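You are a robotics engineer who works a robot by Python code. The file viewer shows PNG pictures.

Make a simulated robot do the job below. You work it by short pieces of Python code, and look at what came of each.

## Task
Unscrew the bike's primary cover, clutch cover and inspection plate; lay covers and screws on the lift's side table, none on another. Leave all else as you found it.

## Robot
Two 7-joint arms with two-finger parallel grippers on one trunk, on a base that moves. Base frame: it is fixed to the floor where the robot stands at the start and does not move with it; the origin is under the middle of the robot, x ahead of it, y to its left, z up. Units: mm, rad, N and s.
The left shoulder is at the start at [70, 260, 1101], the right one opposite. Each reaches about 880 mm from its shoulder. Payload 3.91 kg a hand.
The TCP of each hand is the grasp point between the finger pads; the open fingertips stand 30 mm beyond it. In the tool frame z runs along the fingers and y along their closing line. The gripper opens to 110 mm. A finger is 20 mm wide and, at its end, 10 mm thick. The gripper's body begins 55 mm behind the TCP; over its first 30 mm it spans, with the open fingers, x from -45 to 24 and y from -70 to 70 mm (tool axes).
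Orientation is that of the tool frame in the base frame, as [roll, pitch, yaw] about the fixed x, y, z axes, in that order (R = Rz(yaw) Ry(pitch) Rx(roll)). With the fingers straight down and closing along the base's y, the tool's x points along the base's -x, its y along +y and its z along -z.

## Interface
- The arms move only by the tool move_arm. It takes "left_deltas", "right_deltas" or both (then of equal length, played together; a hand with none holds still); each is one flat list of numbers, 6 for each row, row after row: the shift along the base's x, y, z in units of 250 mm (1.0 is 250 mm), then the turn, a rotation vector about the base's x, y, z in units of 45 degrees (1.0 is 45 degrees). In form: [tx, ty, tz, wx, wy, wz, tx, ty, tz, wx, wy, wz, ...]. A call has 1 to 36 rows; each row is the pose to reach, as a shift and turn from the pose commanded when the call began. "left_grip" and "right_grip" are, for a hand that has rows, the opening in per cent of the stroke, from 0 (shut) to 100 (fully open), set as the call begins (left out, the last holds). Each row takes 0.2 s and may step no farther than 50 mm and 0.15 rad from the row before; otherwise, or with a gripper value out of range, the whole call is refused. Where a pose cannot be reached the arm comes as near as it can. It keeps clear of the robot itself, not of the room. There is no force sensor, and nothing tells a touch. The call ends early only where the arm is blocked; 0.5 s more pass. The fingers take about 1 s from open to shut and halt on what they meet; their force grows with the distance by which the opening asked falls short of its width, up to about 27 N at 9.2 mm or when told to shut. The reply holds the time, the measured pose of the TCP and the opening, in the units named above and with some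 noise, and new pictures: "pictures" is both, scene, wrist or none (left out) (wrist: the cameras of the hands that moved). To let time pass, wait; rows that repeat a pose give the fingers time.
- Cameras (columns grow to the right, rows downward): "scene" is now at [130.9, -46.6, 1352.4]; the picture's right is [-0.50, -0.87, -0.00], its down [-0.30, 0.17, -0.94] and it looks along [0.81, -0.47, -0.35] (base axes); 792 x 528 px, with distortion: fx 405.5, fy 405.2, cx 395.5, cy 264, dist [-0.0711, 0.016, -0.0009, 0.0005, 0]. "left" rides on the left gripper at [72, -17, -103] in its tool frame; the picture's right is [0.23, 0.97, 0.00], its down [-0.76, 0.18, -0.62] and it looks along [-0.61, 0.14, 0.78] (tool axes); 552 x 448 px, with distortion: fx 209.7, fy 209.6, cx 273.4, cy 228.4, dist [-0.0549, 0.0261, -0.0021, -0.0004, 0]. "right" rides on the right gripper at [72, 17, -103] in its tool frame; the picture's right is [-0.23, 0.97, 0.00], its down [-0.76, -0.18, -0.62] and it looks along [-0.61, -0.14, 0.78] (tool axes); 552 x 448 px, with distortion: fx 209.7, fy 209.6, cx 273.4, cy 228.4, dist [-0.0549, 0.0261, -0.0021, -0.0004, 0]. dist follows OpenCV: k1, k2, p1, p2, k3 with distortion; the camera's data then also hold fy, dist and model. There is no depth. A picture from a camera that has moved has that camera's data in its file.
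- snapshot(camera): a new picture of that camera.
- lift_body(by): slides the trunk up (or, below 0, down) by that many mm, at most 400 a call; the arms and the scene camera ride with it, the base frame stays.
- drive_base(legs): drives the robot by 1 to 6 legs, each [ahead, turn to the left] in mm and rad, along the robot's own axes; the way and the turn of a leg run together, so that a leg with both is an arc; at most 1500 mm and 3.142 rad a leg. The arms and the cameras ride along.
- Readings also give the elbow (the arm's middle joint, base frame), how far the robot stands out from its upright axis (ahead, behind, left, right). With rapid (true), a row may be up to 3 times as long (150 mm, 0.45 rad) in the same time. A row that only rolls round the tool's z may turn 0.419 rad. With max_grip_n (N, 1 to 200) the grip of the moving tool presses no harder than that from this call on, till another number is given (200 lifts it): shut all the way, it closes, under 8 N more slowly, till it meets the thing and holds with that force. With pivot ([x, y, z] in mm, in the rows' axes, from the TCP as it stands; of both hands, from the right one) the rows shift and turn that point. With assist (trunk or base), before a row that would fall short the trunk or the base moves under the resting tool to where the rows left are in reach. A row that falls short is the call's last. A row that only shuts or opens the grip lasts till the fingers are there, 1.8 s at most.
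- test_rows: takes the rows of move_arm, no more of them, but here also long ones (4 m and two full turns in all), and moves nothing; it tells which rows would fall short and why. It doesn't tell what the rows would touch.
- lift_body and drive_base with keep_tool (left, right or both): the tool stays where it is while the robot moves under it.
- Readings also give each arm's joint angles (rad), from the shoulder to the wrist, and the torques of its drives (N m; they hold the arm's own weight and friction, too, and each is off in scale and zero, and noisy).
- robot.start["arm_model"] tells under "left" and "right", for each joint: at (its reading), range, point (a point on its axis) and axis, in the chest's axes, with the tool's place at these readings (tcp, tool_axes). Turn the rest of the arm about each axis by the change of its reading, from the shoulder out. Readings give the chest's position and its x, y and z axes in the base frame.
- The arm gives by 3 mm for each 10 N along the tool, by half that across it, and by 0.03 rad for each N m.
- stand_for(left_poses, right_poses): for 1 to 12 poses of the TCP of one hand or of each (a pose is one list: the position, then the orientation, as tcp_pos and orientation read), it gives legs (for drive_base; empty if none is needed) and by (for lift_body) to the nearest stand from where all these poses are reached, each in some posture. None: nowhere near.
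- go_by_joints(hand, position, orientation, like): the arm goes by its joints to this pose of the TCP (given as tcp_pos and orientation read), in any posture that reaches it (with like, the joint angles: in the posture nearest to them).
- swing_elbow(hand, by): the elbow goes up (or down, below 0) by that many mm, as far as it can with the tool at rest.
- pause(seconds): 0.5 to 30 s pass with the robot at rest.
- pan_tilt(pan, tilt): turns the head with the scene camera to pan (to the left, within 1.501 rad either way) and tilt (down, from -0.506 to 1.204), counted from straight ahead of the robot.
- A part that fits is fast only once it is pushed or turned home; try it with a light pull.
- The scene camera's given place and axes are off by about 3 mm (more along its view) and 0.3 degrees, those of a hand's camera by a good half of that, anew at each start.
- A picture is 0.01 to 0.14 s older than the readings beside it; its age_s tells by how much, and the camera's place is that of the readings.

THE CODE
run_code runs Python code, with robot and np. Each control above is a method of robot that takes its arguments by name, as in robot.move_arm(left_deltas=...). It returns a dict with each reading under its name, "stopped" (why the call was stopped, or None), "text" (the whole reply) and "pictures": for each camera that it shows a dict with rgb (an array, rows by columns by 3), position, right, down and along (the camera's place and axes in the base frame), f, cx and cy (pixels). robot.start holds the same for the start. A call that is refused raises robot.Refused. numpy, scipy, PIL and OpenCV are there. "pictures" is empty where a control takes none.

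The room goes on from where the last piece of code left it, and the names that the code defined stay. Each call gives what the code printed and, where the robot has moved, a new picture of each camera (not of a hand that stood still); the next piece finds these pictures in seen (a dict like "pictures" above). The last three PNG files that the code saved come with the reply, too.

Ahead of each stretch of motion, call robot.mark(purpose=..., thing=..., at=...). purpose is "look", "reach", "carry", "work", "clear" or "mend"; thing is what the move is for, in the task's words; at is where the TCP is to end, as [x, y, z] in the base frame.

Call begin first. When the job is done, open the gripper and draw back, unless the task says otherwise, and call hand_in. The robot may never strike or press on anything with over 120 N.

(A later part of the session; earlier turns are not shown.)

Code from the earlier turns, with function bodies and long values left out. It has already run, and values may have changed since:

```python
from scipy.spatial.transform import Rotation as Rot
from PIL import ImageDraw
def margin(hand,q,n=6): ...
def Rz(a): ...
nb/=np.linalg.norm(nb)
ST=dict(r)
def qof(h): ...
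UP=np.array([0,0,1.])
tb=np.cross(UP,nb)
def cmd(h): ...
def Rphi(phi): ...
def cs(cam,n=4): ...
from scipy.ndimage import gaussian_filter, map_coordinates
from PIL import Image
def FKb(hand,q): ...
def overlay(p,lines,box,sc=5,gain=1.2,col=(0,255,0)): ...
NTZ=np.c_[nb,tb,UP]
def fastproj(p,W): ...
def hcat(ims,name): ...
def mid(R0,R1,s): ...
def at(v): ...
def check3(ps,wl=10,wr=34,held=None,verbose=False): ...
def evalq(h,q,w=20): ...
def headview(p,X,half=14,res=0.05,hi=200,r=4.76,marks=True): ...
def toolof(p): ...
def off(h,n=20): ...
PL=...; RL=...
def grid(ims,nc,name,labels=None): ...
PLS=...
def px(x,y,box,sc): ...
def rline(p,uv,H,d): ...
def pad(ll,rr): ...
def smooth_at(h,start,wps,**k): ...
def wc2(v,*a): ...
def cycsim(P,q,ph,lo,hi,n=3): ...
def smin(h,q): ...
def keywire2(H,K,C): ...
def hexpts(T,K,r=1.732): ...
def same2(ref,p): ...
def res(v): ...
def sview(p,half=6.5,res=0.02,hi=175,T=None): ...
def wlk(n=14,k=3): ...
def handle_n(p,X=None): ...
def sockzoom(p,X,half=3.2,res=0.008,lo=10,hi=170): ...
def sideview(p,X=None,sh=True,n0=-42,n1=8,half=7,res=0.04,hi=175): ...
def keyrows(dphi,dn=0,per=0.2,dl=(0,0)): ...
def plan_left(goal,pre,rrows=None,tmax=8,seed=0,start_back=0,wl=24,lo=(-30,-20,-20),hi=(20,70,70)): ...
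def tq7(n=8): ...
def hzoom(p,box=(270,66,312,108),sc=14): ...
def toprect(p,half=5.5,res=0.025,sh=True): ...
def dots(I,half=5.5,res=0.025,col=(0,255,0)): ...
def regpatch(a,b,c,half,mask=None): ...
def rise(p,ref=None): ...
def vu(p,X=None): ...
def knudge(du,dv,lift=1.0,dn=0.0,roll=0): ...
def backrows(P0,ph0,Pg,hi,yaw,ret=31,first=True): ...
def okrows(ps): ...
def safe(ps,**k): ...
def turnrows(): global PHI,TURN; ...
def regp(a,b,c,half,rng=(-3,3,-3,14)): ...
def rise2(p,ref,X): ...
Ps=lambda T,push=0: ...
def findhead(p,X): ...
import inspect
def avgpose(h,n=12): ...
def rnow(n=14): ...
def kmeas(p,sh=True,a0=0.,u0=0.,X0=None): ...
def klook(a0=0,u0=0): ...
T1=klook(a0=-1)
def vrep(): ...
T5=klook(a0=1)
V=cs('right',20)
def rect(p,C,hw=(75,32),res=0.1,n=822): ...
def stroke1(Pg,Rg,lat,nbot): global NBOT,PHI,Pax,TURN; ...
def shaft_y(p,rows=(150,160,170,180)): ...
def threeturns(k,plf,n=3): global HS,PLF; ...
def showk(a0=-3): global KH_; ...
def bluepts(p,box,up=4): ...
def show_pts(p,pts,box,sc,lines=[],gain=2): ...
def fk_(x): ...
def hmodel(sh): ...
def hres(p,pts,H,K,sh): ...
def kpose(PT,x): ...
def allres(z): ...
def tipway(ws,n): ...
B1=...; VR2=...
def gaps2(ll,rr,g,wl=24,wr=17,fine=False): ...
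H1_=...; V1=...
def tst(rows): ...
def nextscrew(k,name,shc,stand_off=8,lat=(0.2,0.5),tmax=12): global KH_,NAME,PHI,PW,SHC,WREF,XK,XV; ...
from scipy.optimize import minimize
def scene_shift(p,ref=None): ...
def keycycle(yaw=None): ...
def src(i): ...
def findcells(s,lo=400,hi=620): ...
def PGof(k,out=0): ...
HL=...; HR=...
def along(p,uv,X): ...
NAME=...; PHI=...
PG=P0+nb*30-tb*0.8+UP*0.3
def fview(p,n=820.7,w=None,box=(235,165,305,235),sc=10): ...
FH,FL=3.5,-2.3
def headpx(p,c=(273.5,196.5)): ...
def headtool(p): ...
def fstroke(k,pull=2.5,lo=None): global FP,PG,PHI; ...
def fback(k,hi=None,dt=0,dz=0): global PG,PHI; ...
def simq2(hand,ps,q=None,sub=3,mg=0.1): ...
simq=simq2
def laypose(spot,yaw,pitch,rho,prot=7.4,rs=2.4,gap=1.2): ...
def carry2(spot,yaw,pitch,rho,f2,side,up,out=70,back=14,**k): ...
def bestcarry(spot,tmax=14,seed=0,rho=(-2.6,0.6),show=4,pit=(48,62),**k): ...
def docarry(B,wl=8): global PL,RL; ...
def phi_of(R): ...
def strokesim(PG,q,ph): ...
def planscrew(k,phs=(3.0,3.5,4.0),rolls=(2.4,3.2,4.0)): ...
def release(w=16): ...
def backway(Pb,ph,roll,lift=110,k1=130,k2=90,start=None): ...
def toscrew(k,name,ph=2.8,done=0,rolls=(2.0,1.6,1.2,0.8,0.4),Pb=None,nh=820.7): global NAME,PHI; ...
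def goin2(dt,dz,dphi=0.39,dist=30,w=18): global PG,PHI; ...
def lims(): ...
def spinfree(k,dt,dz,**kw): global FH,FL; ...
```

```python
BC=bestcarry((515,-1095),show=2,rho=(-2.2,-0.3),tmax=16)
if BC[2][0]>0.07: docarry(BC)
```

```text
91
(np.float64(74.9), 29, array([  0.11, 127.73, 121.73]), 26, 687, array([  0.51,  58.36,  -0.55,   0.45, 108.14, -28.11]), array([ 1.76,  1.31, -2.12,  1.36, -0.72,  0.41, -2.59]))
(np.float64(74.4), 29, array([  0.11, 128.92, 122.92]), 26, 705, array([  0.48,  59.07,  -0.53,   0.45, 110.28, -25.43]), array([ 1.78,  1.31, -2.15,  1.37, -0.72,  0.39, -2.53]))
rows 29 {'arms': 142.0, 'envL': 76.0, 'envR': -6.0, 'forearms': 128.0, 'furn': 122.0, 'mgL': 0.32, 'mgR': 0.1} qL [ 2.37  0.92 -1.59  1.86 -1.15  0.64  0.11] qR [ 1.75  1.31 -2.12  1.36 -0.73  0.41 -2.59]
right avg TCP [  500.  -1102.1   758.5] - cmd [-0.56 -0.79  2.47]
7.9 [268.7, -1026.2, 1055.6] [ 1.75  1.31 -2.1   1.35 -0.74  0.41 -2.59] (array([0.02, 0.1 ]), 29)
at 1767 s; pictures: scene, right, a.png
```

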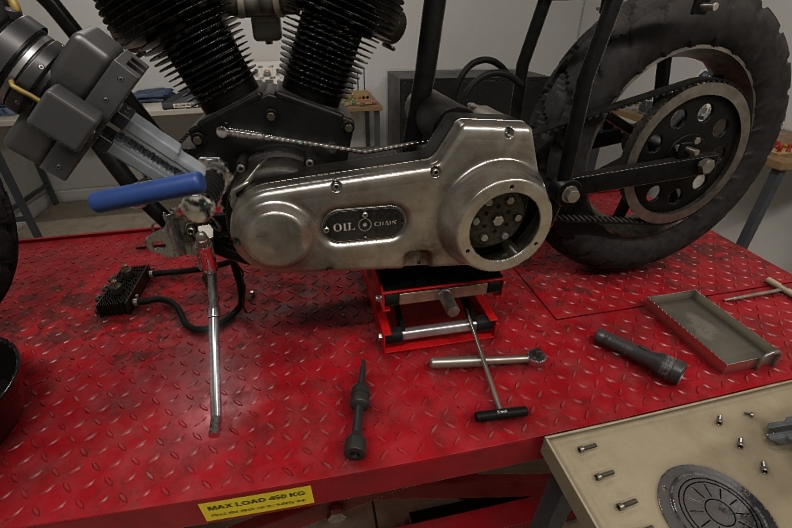

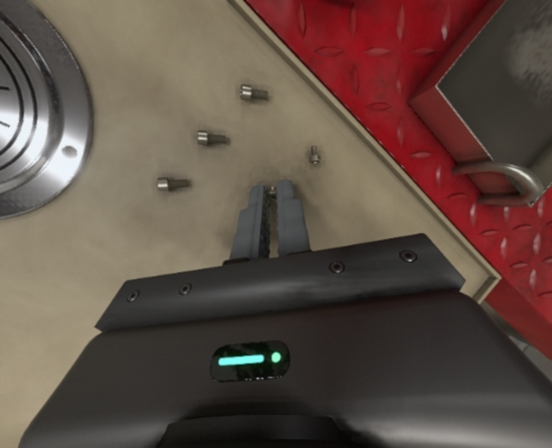

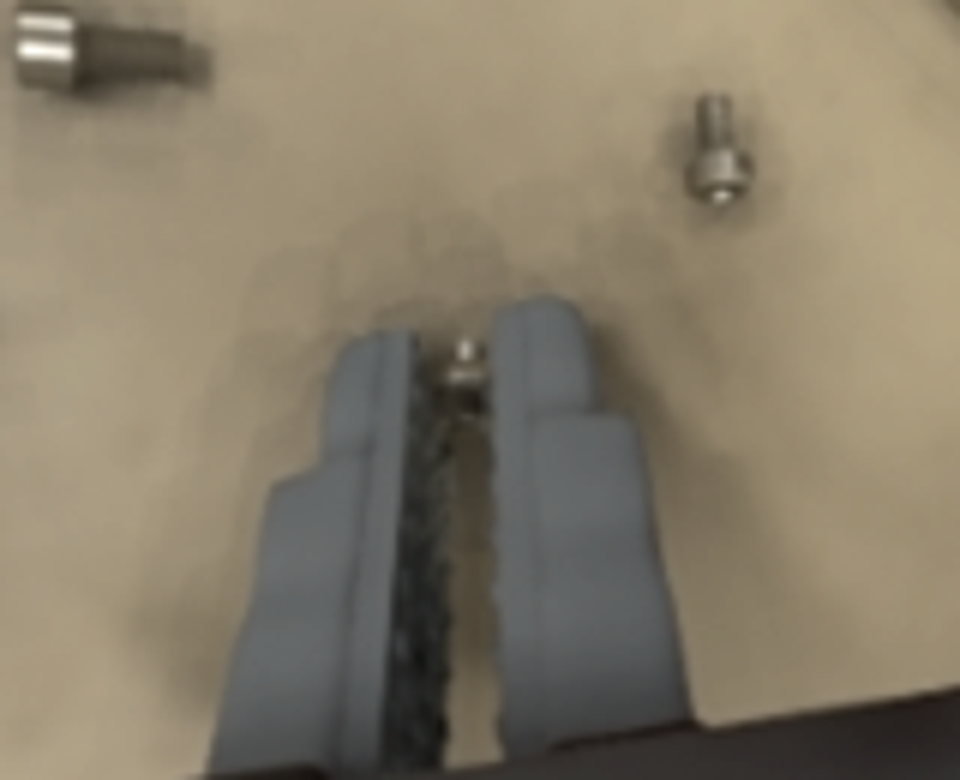

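```python
p=toscrew('plT','inspection plate screw (top)')
```

```text
[(np.float64(0.09), 27, 1.2, 90), (np.float64(0.16), 27, 1.2, 40), (np.float64(0.1), 28, 0.8, 90)]
rows 27 {'arms': 139.0, 'envL': 77.0, 'envR': 4.0, 'forearms': 138.0, 'furn': 132.0, 'mgL': 0.32, 'mgR': 0.09} qL [ 2.38  0.91 -1.59  1.86 -1.15  0.65  0.11] qR [ 1.98 -0.07 -1.93  1.76 -1.14 -1.24  2.83]
right avg TCP [ 765.1 -492.6 1030.4] - cmd [ 1.26 -1.11 -0.37]
[ 1.96 -0.06 -1.92  1.75 -1.12 -1.26  2.79] [553.3, -653.0, 1186.2]
at 1773 s; pictures: scene, right, a.png
```

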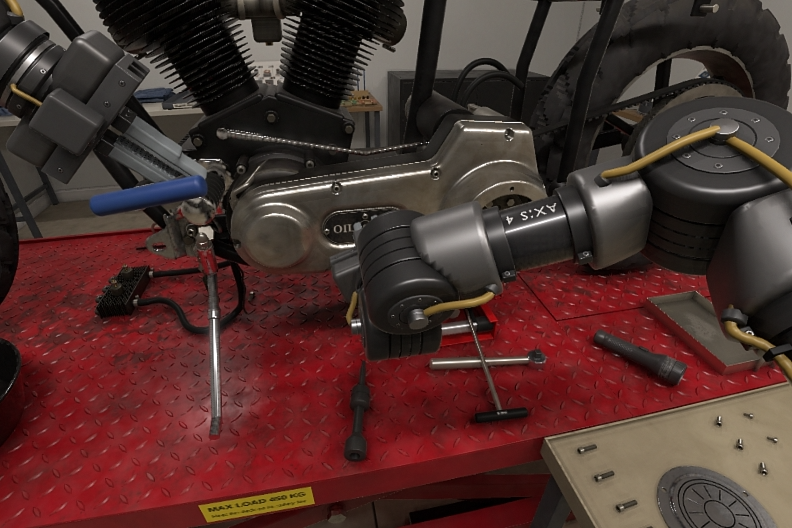

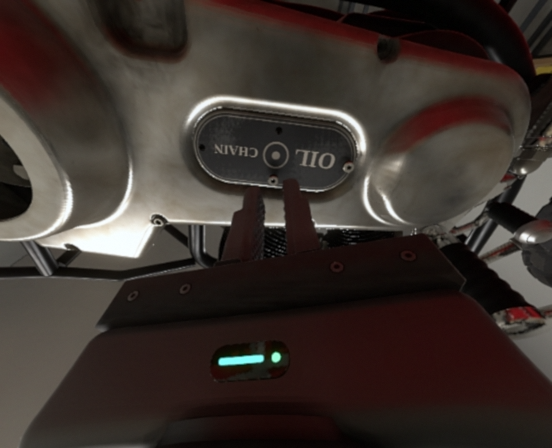

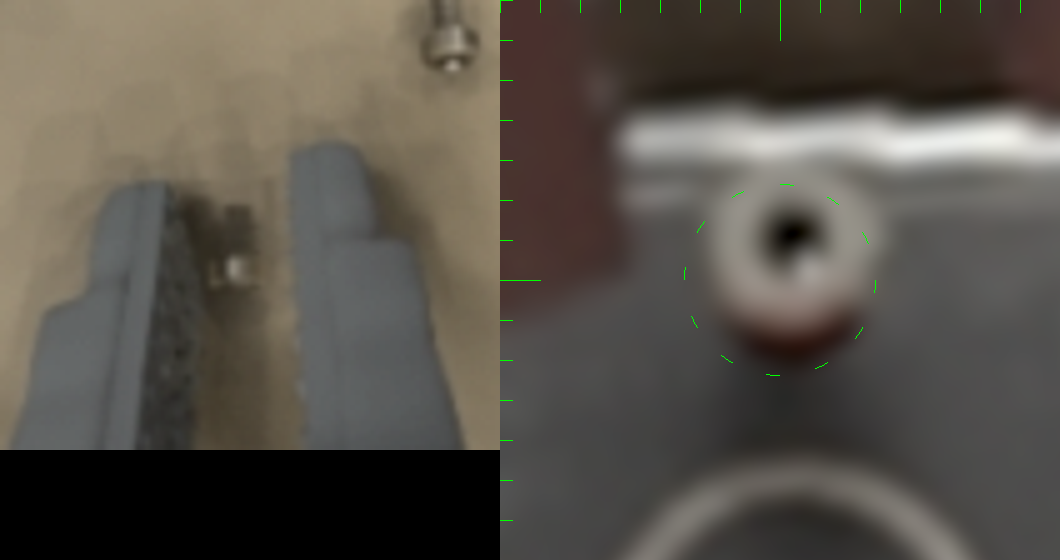

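```python
spinfree('plT',-0.7,1.1)
```

```text
head in tool (array([0.7 , 0.81]), 79) err [-0.6 -2.6  0. ] [ 1.87  0.03 -1.87  1.68 -0.68 -1.25  2.65]
-3.01 2.99
turns 4.67 w 7.8 7.8 err [-0.2 -0.5  0.2] [ 0.6 -0.2  0.4] head (array([-0.04, -0.56]), 57) (array([-0.16, -0.5 ]), 51) elbow z 1245.5 q [ 2.18 -0.25 -2.31  1.67 -0.87 -1.04 -2.8 ]
  back: head in tool (array([-0.67,  1.25]), 81) expected x -0.58 elbow z 853.2 [ 0.96 -0.13 -1.    1.66  0.86 -1.02 -0.15]
turns 5.62 w 7.5 7.5 err [-0.3 -0.5 -0.3] [-0.9 -1.  -0.4] head (array([-0.02, -0.65]), 62) (array([ 0.  , -0.74]), 49) elbow z 1240.3 q [ 2.18 -0.25 -2.29  1.68 -0.91 -1.06 -2.78]
at 1788 s; pictures: scene, right, a.png
```

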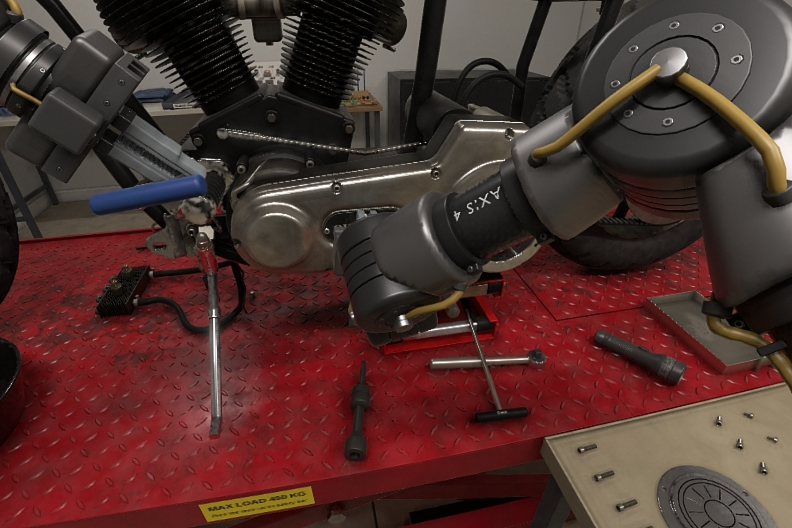

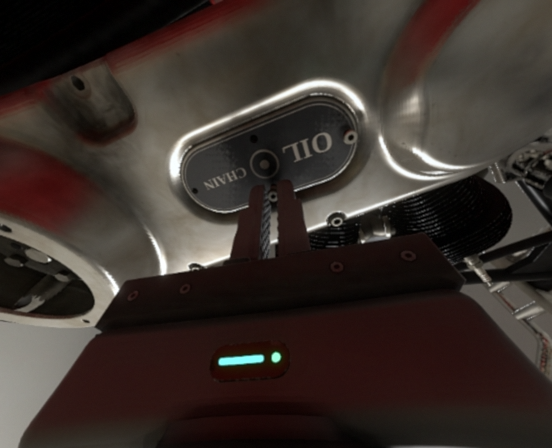

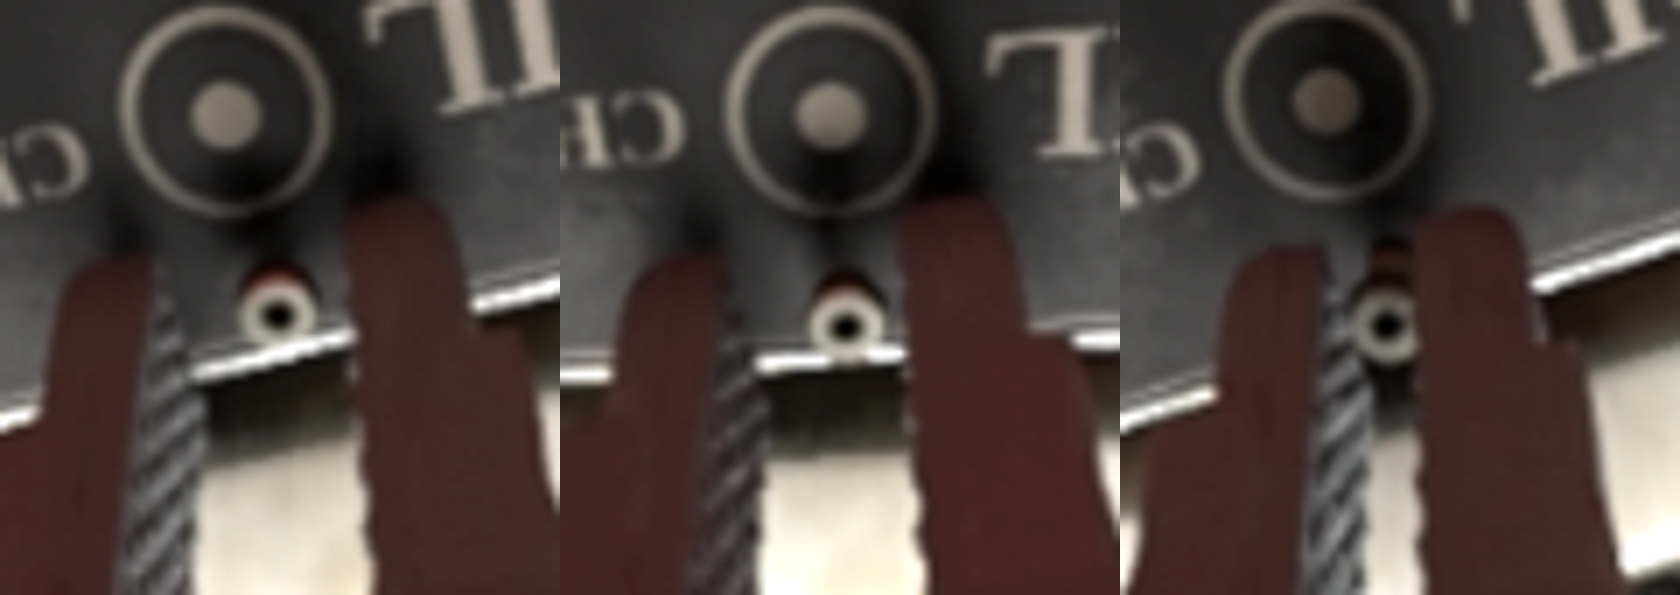

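```python
BC=bestcarry((470,-1095),show=2,rho=(-2.2,-0.3),tmax=16,seed=1)
if BC[2][0]>0.07: docarry(BC)
```

```text
114
(np.float64(85.2), 26, array([  0.2 , 113.23, 107.23]), 25, 702, array([  0.6 ,  51.1 ,  -0.54,   0.22, 113.74,  36.88]), array([ 1.83,  1.44, -2.24,  1.39, -0.62,  0.55, -2.72]))
(np.float64(84.5), 26, array([  0.19, 113.29, 107.29]), 25, 701, array([  0.6 ,  51.38,  -0.43,   0.18, 120.  ,  40.98]), array([ 1.85,  1.43, -2.26,  1.39, -0.62,  0.55, -2.6 ]))
rows 26 {'arms': 131.0, 'envL': 77.0, 'envR': -6.0, 'forearms': 113.0, 'furn': 107.0, 'mgL': 0.32, 'mgR': 0.16} qL [ 2.37  0.92 -1.59  1.86 -1.15  0.64  0.11] qR [ 1.86  1.43 -2.28  1.39 -0.61  0.56 -2.71]
right avg TCP [  454.6 -1105.3   756.4] - cmd [ 1.09 -1.24  0.92]
7.5 [220.9, -1028.9, 1053.9] [ 1.74  1.44 -2.13  1.37 -0.65  0.56 -2.74] (array([ 0.9 , -0.06]), 34)
at 1794 s; pictures: scene, right, a.png
```

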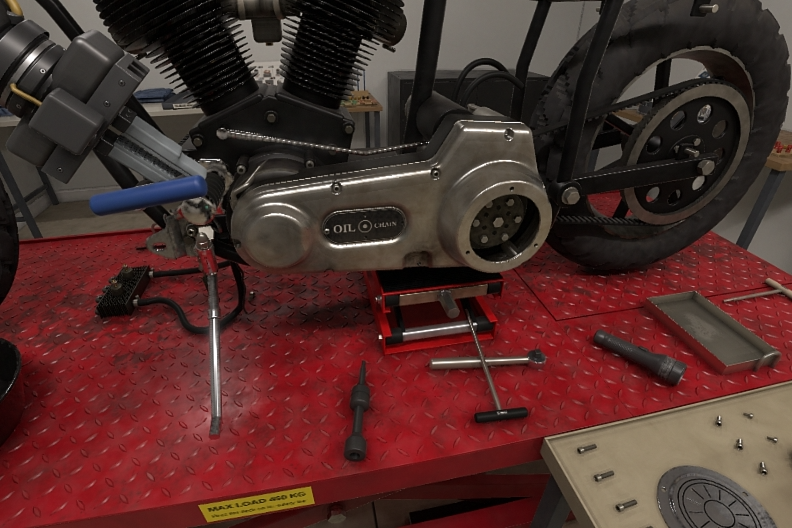

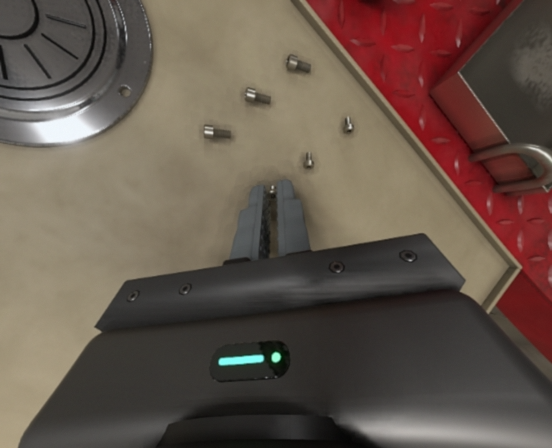

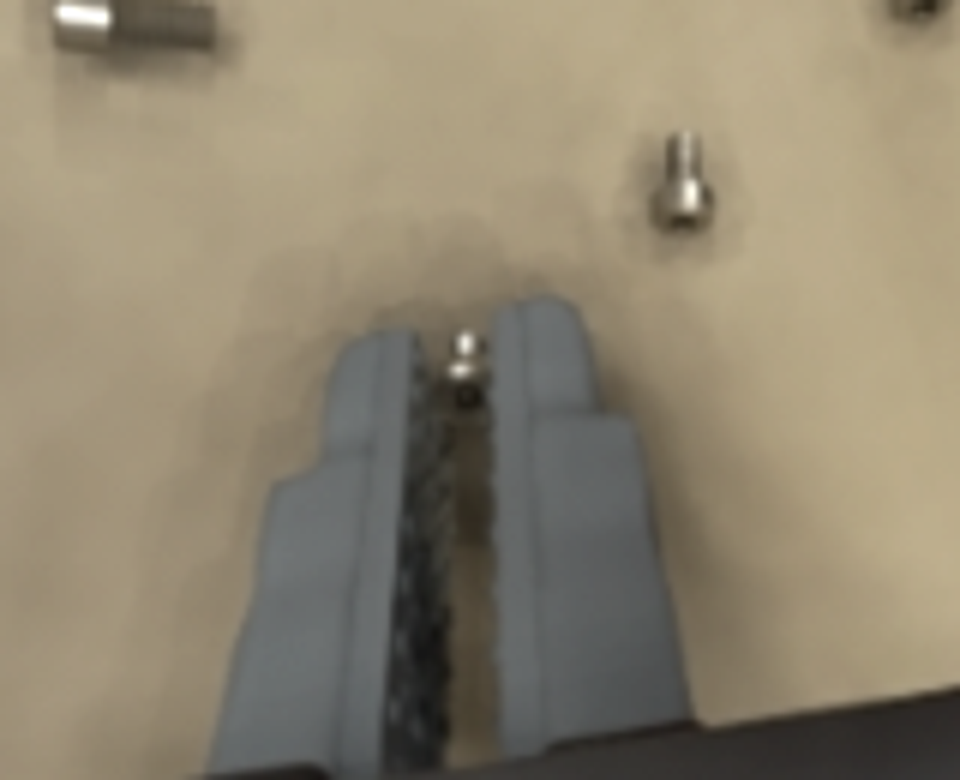

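```python
p=toscrew('plL','inspection plate screw (left)'); PLV=p
def rect2(p,C,hw,res,n,hi=175,g=0.75):
    A,B=np.meshgrid(-np.arange(-hw[0],hw[0],res),-np.arange(-hw[1],hw[1],res)); W=C+nb*(n-C@nb)+A[...,None]*tb+B[...,None]*UP; uv=fastproj(p,W); im=np.asarray(p['rgb'],np.float32)
    a=np.stack([map_coordinates(im[...,c],[uv[...,1],uv[...,0]],order=3) for c in range(3)],-1); I=Image.fromarray((np.clip(a/hi,0,1)**g*255).astype(np.uint8)); d=ImageDraw.Draw(I)
    for k in range(-int(hw[1]),int(hw[1])+1):
        y=(hw[1]-k)/res; d.line([(0,y),(6 if k%5 else 20,y)],fill=(0,255,0))
    return I
PC0=np.mean(list(PLS.values()),0)
hcat([overlay(B1,[],(360,0,552,200),5,gain=1.3),overlay(T1,[],(360,0,552,200),5,gain=1.3)],'b.png')
```

```text
[(np.float64(0.04), 29, 0.4, 40), (np.float64(-0.01), 29, 1.2, 40), (np.float64(-0.04), 28, 0.8, 40)]
rows 29 {'arms': 104.0, 'envL': 77.0, 'envR': 3.0, 'forearms': 124.0, 'furn': 118.0, 'mgL': 0.32, 'mgR': 0.02} qL [ 2.37  0.92 -1.59  1.86 -1.14  0.64  0.11] qR [ 1.9  -0.23 -1.89  1.61 -1.25 -1.26  2.88]
NOT MOVED
at 1794 s; pictures: b.png
```

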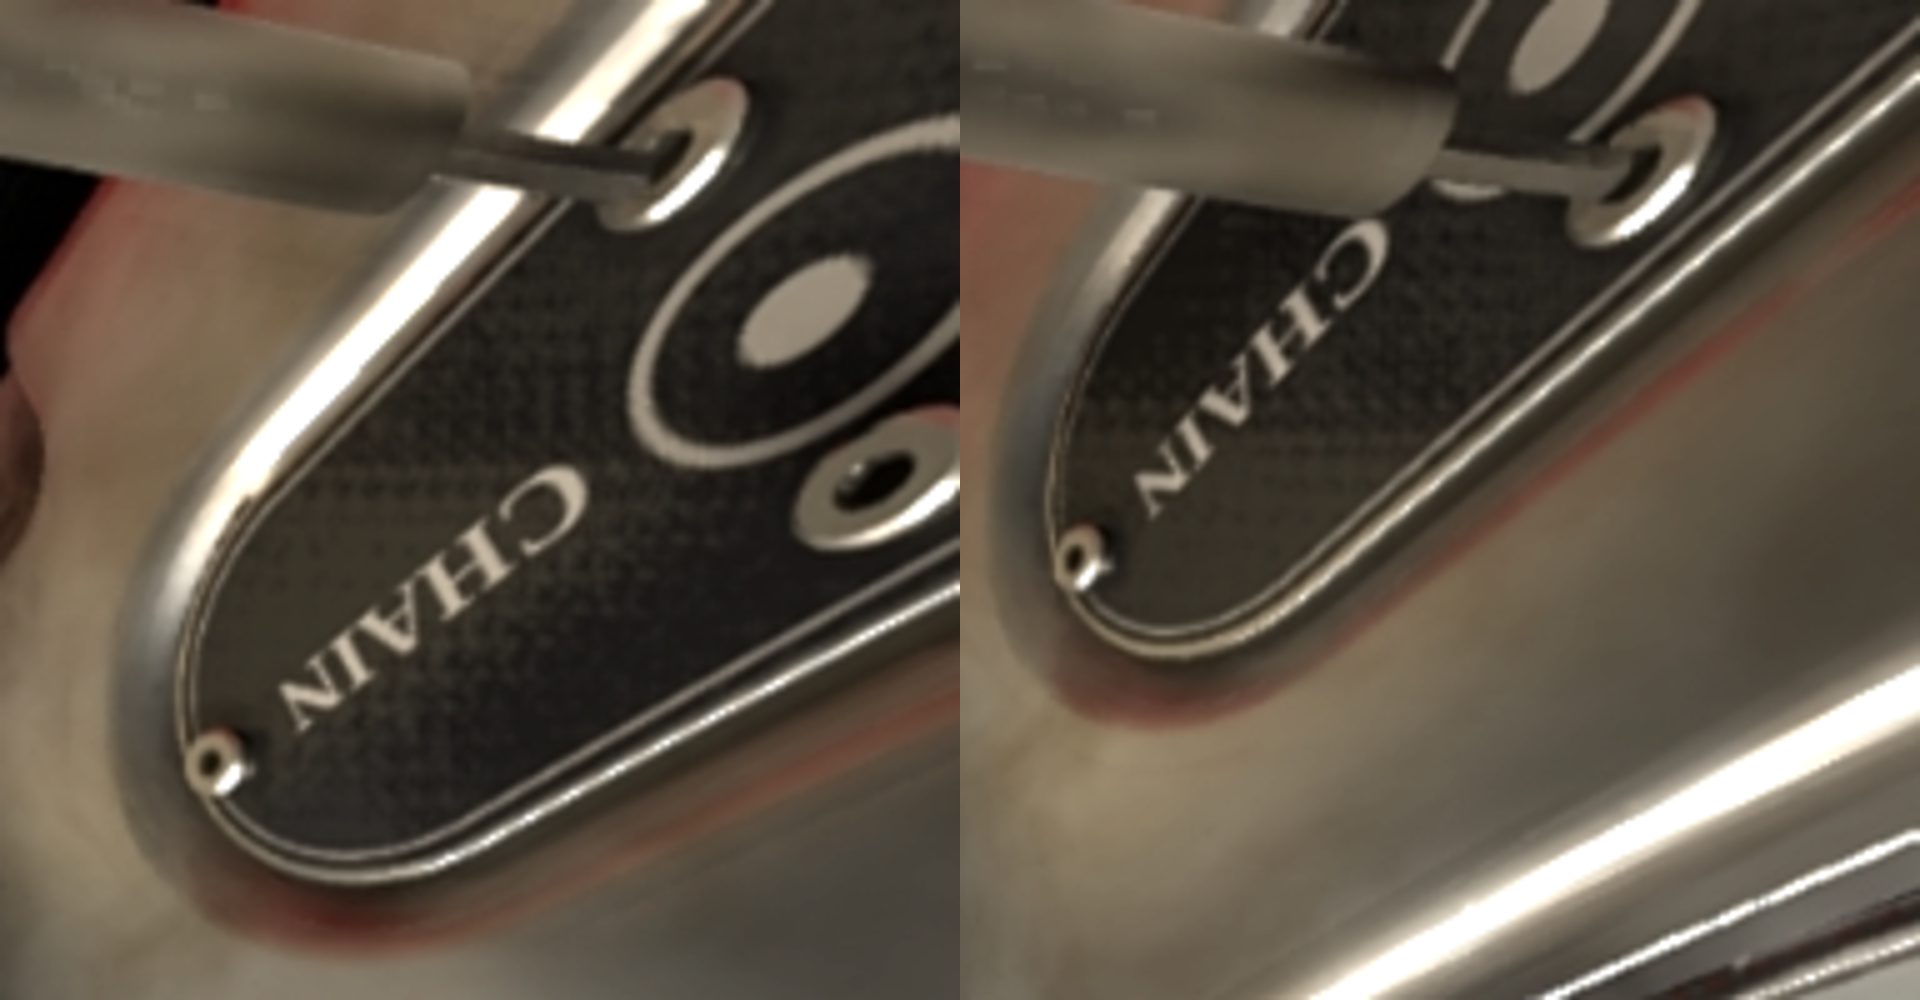

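```python
VIEWS={'R plT seat':V,'R tilt':VR2,'R plB':V1,'R roll':HR,'L watch T':T5,'L watch B':B1,'L hold R':HL,'L hold B':H1_,'R fin':FP[1],'R back':fback.p}
def rsamp(p,C,A,B):
    uv=fastproj(p,C+A[...,None]*tb+B[...,None]*UP); im=np.asarray(p['rgb'],np.float32); ok=(uv[...,0]>0)&(uv[...,0]<551)&(uv[...,1]>0)&(uv[...,1]<447)
    return np.stack([map_coordinates(im[...,c],[uv[...,1],uv[...,0]],order=3) for c in range(3)],-1)*ok[...,None]
ims=[]
for nm,q in VIEWS.items():
    C=PC0+nb*(825.5-PC0@nb+(2.6 if nm[0]=='R' else 0)); c=(np.array(q['position'])-C)@NTZ
    A,B=np.meshgrid(-np.arange(-80,80,0.27),-np.arange(-48,48,0.27)); I=Image.fromarray((np.clip(rsamp(q,C,A,B)/190,0,1)**0.7*255).astype(np.uint8)); ImageDraw.Draw(I).text((4,4),nm+' '+str(c.round()),fill=(0,255,0)); ims.append(I)
grid(ims[:9],3,'a.png')
```

```text
at 1794 s; pictures: a.png
```

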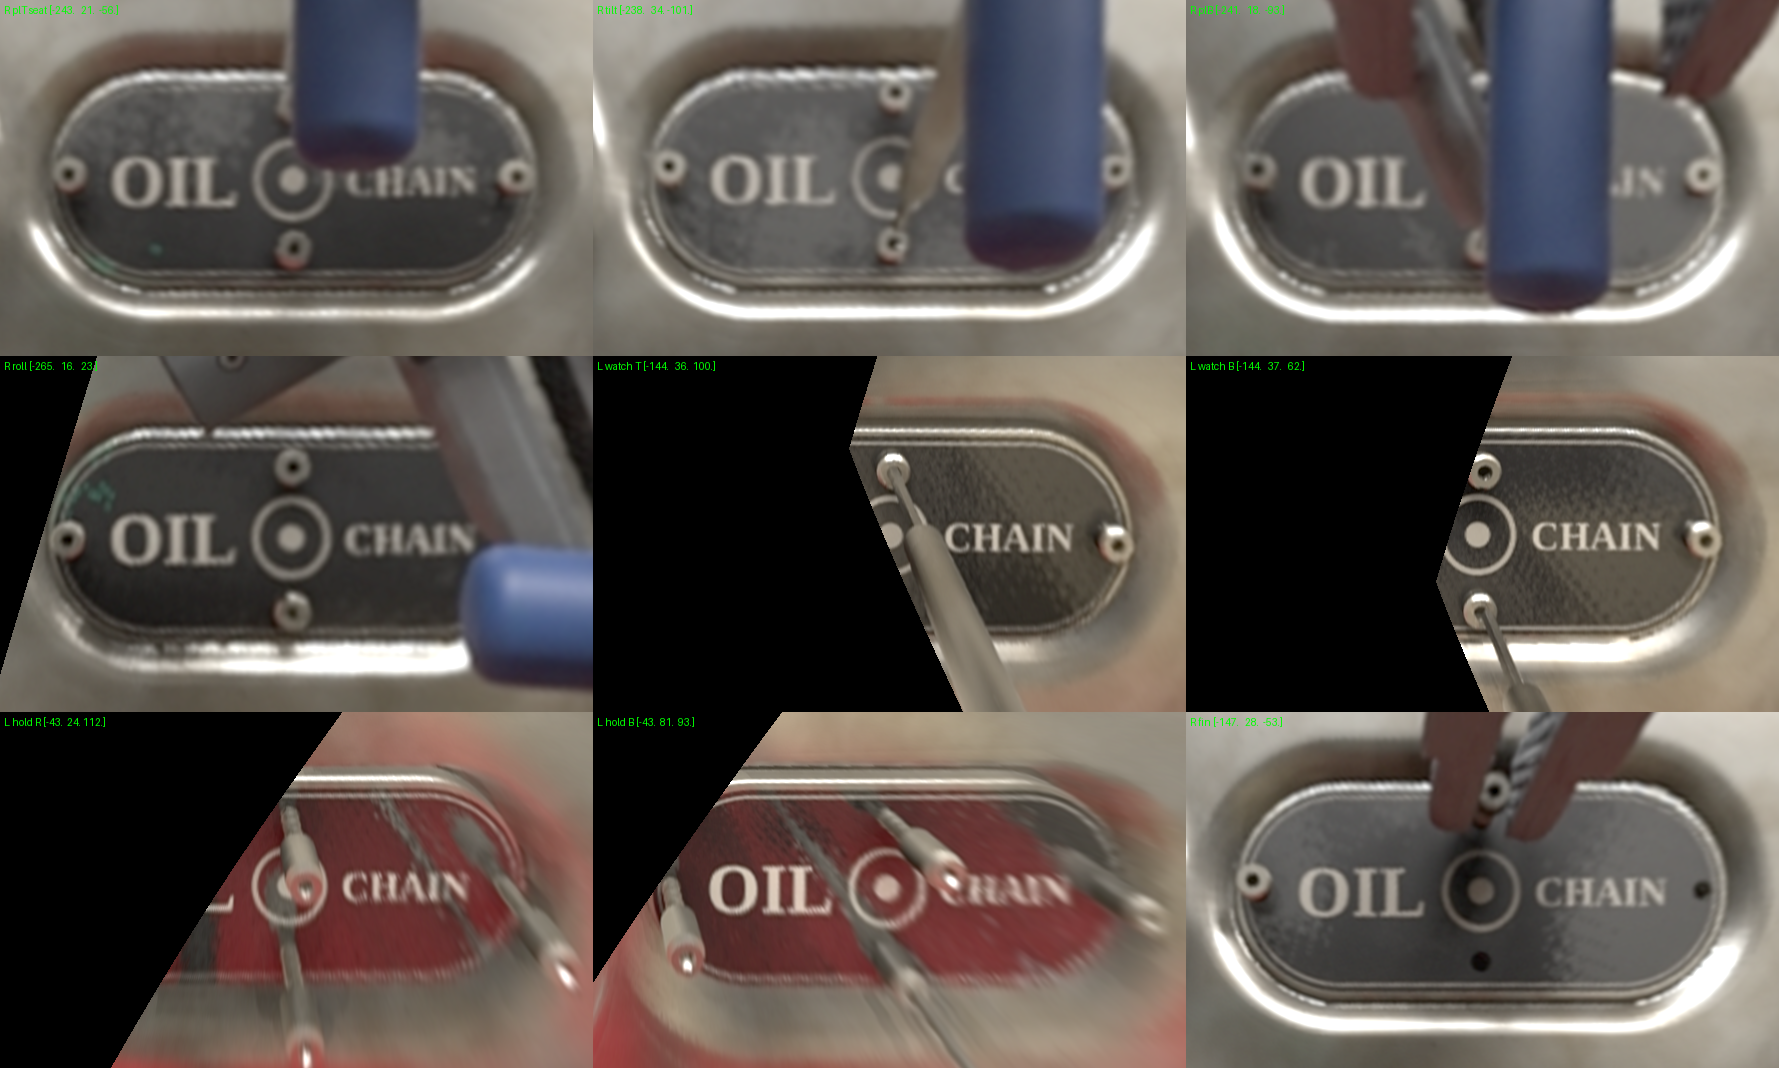

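```python
def logoC(q,n):
    C=PC0+nb*(n-PC0@nb); g_=np.arange(-13,13,0.2); A,B=np.meshgrid(g_,g_); r_=np.hypot(A,B); T=np.exp(-((r_-10.2)/0.7)**2)+(r_<3.6); m=r_<12.5; T=T[m]-T[m].mean()
    f=lambda d:-float((np.minimum(rsamp(q,C+d[0]*tb+d[1]*UP,A[m],B[m]).mean(-1),150)*T).mean())
    d=min(((x,y) for x in np.arange(-5,5.1,0.7) for y in np.arange(-5,5.1,0.7)),key=f); d=minimize(f,d,method='Nelder-Mead',options=dict(xatol=0.01,initial_simplex=np.array(d)+np.array([[0,0],[.3,0],[0,.3]]))).x; return C+d[0]*tb+d[1]*UP
rows_=[]
for nm,t0_,t1_ in(('R fin',18,32),('R back',18,32),('R plT seat',18,32),('R roll',6,16),('L watch B',-32,-16),('L watch T',-32,-18),('L hold R',-24,-12),('L hold B',-30,-20),('L hold B',16,30)):
    q=VIEWS[nm]; C=logoC(q,825.5+(2.6 if nm[0]=='R' else 0)); c=(np.array(q['position'])-C)@NTZ; print(nm,((C-PC0)@NTZ).round(2),c.round(1)); o=[]
    for sg in(1,-1):
        B,A=np.meshgrid(sg*np.arange(20,48,0.032),np.arange(t0_,t1_,0.3)); a=np.median(rsamp(q,C,A,B),0); a=np.repeat(a[None],78,0); I=Image.fromarray((np.clip(a/230,0,1)**0.6*255).astype(np.uint8)); d=ImageDraw.Draw(I)
        g=a[0].mean(-1); d.line([(i,76-g[i]*0.28) for i in range(len(g))],fill=(255,255,0))
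        for k in range(20,48): d.line([((k-20)/0.032,0),((k-20)/0.032,6 if k%5 else 16)],fill=(0,255,0))
        d.text((4,20),'%s slope %.2f'%(nm,(c[2]*sg-30)/-c[0]),fill=(0,255,255)); o.append(I)
    rows_+=o
grid(rows_,2,'a.png')
```

```text
R fin [ 6.1   0.46 -0.12] [-147.1   27.3  -52.4]
R back [6.1  1.13 1.01] [-140.3    5.1  -56.8]
R plT seat [ 6.1   0.97 -0.4 ] [-242.6   20.4  -55.6]
R roll [ 6.1   1.43 -0.96] [-264.6   15.1   23.9]
L watch B [ 3.5   1.63 -0.05] [-143.6   34.9   62.3]
L watch T [ 3.5  -0.03 -0.46] [-144.4   35.6  100.4]
L hold R [3.5  1.69 1.34] [-42.5  22.1 110.3]
L hold B [3.5  0.48 0.64] [-42.9  80.5  92.5]
L hold B [3.5  0.48 0.64] [-42.9  80.5  92.5]
at 1794 s; pictures: a.png
```

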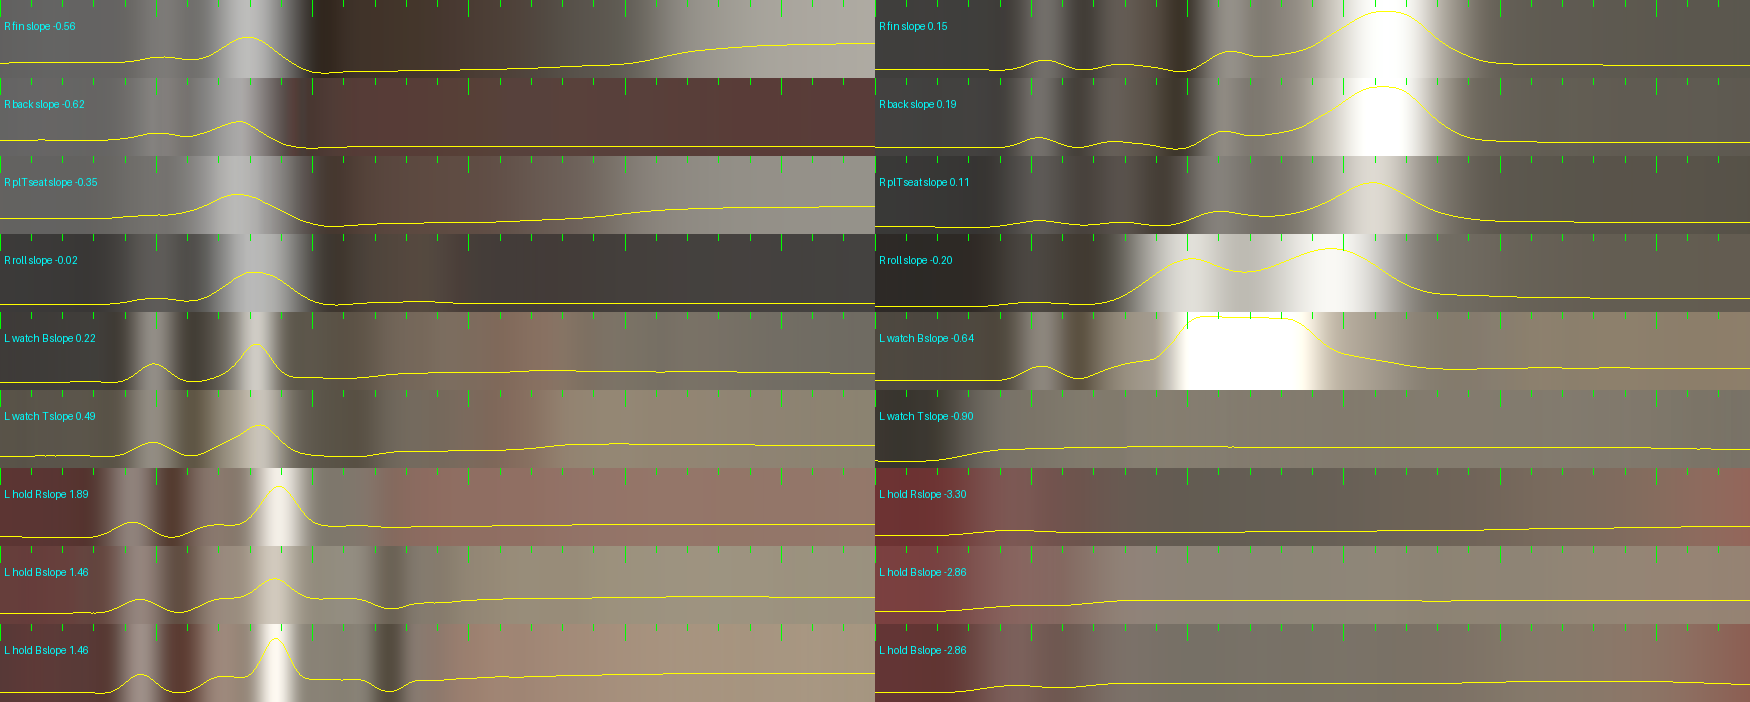

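```python
p=toscrew('plL','inspection plate screw (left)',ph=2.6); PLV=p
```

```text
[(np.float64(0.1), 28, 0.8, 40), (np.float64(0.1), 28, 0.4, 40), (np.float64(0.1), 29, 1.2, 40)]
rows 28 {'arms': 103.0, 'envL': 77.0, 'envR': 3.0, 'forearms': 124.0, 'furn': 118.0, 'mgL': 0.32, 'mgR': 0.1} qL [ 2.37  0.92 -1.59  1.86 -1.14  0.64  0.11] qR [ 1.98 -0.29 -2.    1.6  -1.26 -1.18  2.84]
right avg TCP [ 763.7 -433.5 1012. ] - cmd [-0.09 -0.92  0.14]
[ 1.93 -0.25 -1.93  1.61 -1.27 -1.23  2.75] [554.2, -580.2, 1170.8]
at 1801 s; pictures: scene, right, a.png
```

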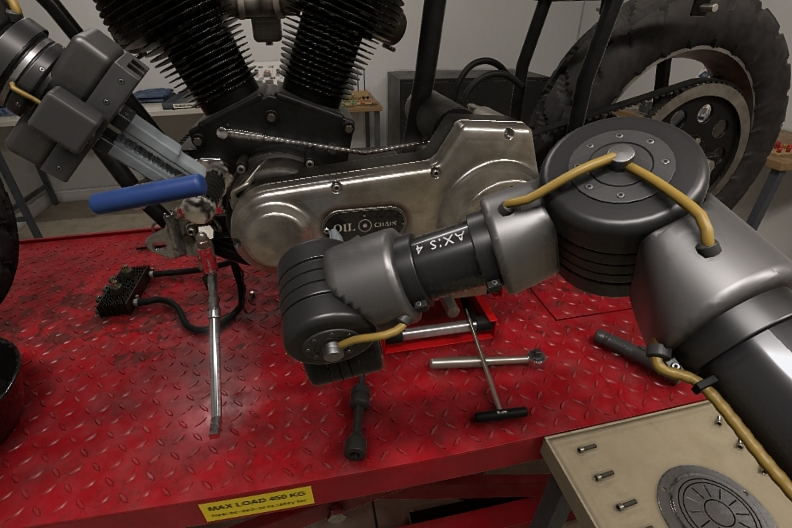

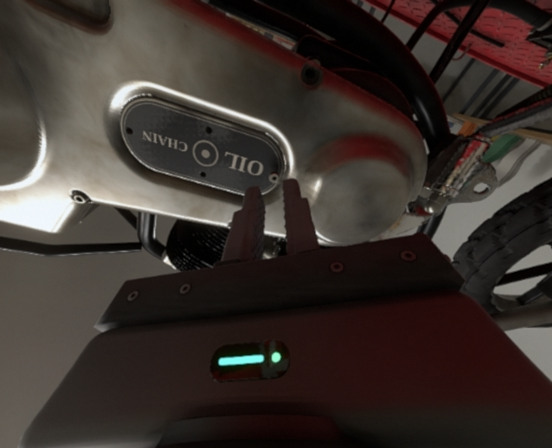

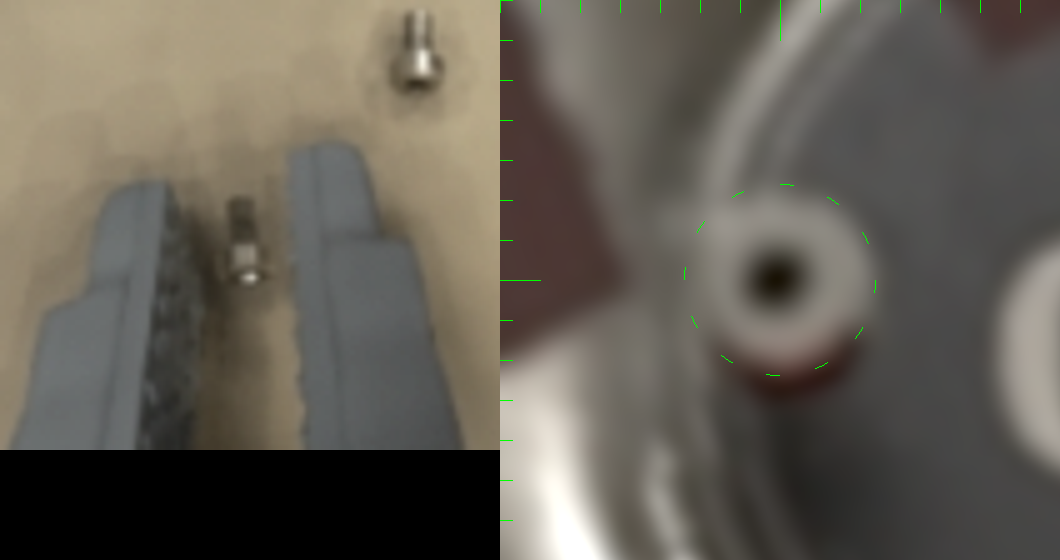

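```python
_s=inspect.getsource(fback).replace('rg=17','rg=13.5').replace("<14 or","<11.5 or"); exec(_s); NT=822.9
spinfree('plL',0.2,-0.3,dist=29.6,w=13)
```

```text
head in tool (array([ 0.16, -0.05]), 71) err [ 0.7 -1.2  0.9] [ 1.83 -0.15 -1.87  1.55 -0.83 -1.27  2.6 ]
-2.81 3.19
turns 4.6 w 7.8 7.8 err [ 0.6 -1.8 -1.2] [ 0.6 -1.3 -1. ] head (array([-1.54, -0.54]), 57) (array([-1.31, -0.58]), 45) elbow z 1204.6 q [ 2.06 -0.33 -2.16  1.53 -0.99 -1.07 -2.66]
  back: head in tool (array([-0.79,  0.38]), 72) expected x -0.04 elbow z 867.0 [ 1.   -0.22 -1.18  1.52  0.99 -0.99  0.12]
turns 5.56 w 7.5 7.5 err [ 0.2 -1.4 -1.3] [ 0.1 -0.5  0. ] head (array([-1.62, -0.65]), 52) (array([-1.4 , -0.69]), 47) elbow z 1200.5 q [ 2.05 -0.32 -2.14  1.54 -1.04 -1.09 -2.64]
at 1816 s; pictures: scene, right, a.png
```

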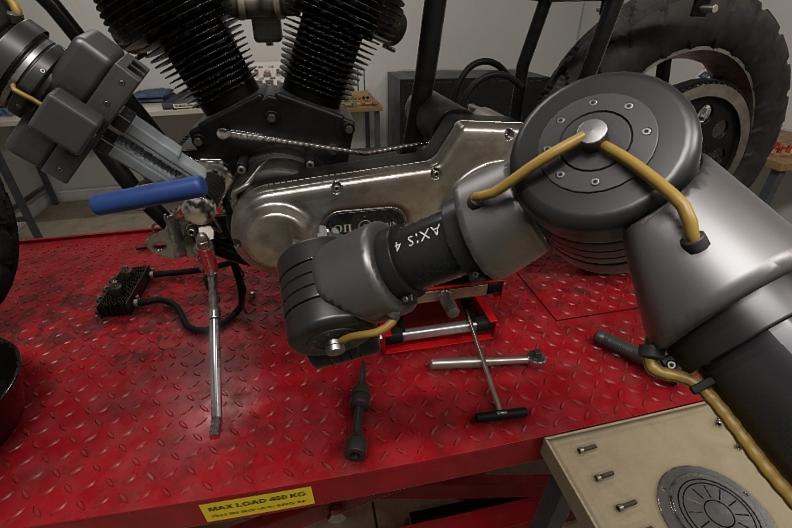

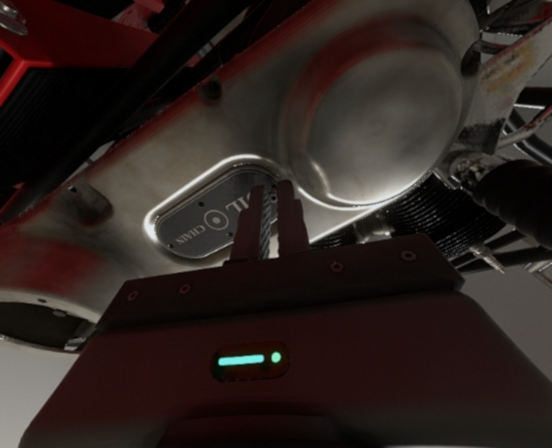

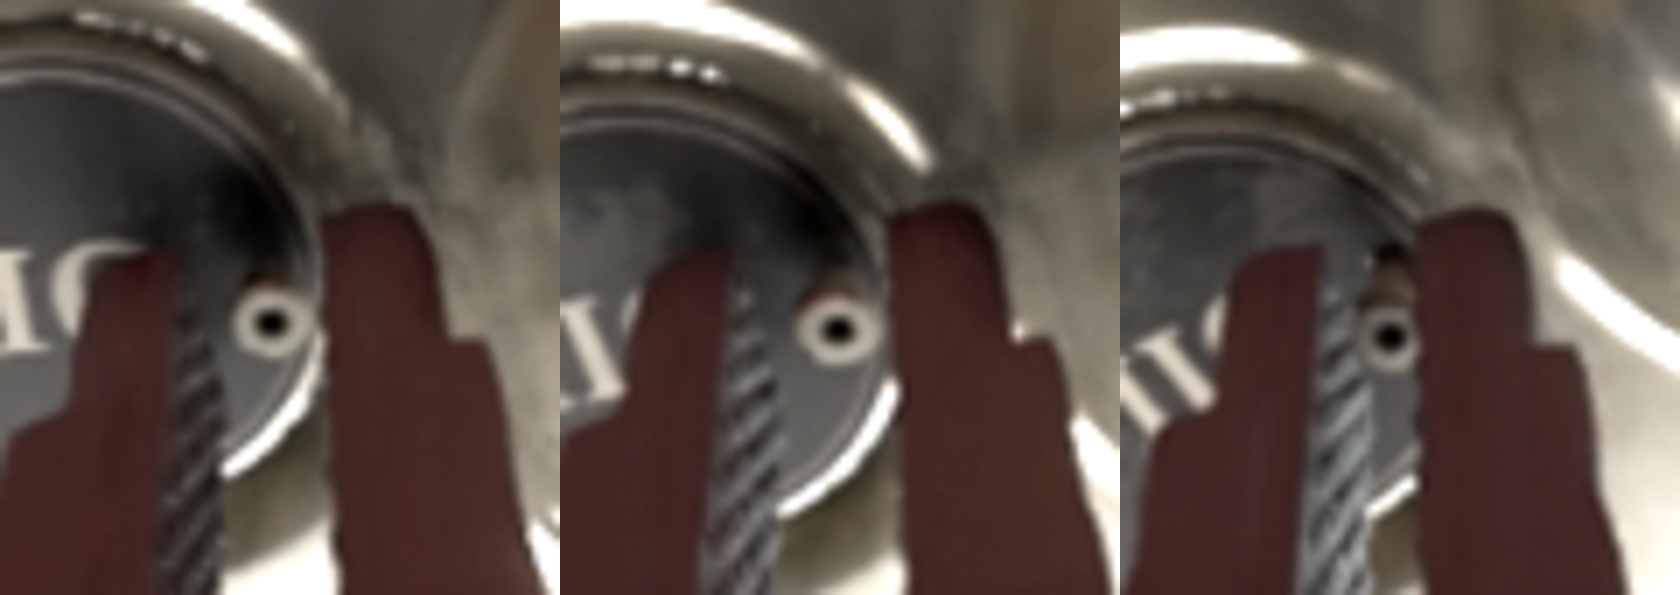

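```python
BC=bestcarry((425,-1095),show=2,rho=(-2.0,-0.2),tmax=16,seed=2)
if BC[2][0]>0.07: docarry(BC)
```

```text
157
(np.float64(66.2), 30, array([  0.1 , 114.77, 108.77]), 30, 836, array([  0.6 ,  52.28,  -0.34,   0.36,  93.93, -30.  ]), array([ 1.87,  1.55, -2.21,  1.46, -0.75,  0.51, -2.61]))
(np.float64(66.1), 31, array([  0.09, 116.33, 110.33]), 29, 831, array([  0.6 ,  52.97,  -0.35,   0.38,  89.01, -30.  ]), array([ 1.86,  1.55, -2.19,  1.46, -0.76,  0.5 , -2.62]))
rows 30 {'arms': 99.0, 'envL': 76.0, 'envR': -6.0, 'forearms': 115.0, 'furn': 109.0, 'mgL': 0.32, 'mgR': 0.1} qL [ 2.37  0.92 -1.59  1.86 -1.15  0.64  0.11] qR [ 1.87  1.55 -2.2   1.46 -0.75  0.51 -2.61]
right avg TCP [  409.7 -1105.2   753. ] - cmd [ 0.82 -1.38 -1.53]
7.5 [178.5, -1030.3, 1044.6] [ 1.74  1.55 -2.08  1.45 -0.75  0.52 -2.61] (array([-0.69, -0.06]), 29)
at 1822 s; pictures: scene, right, a.png
```

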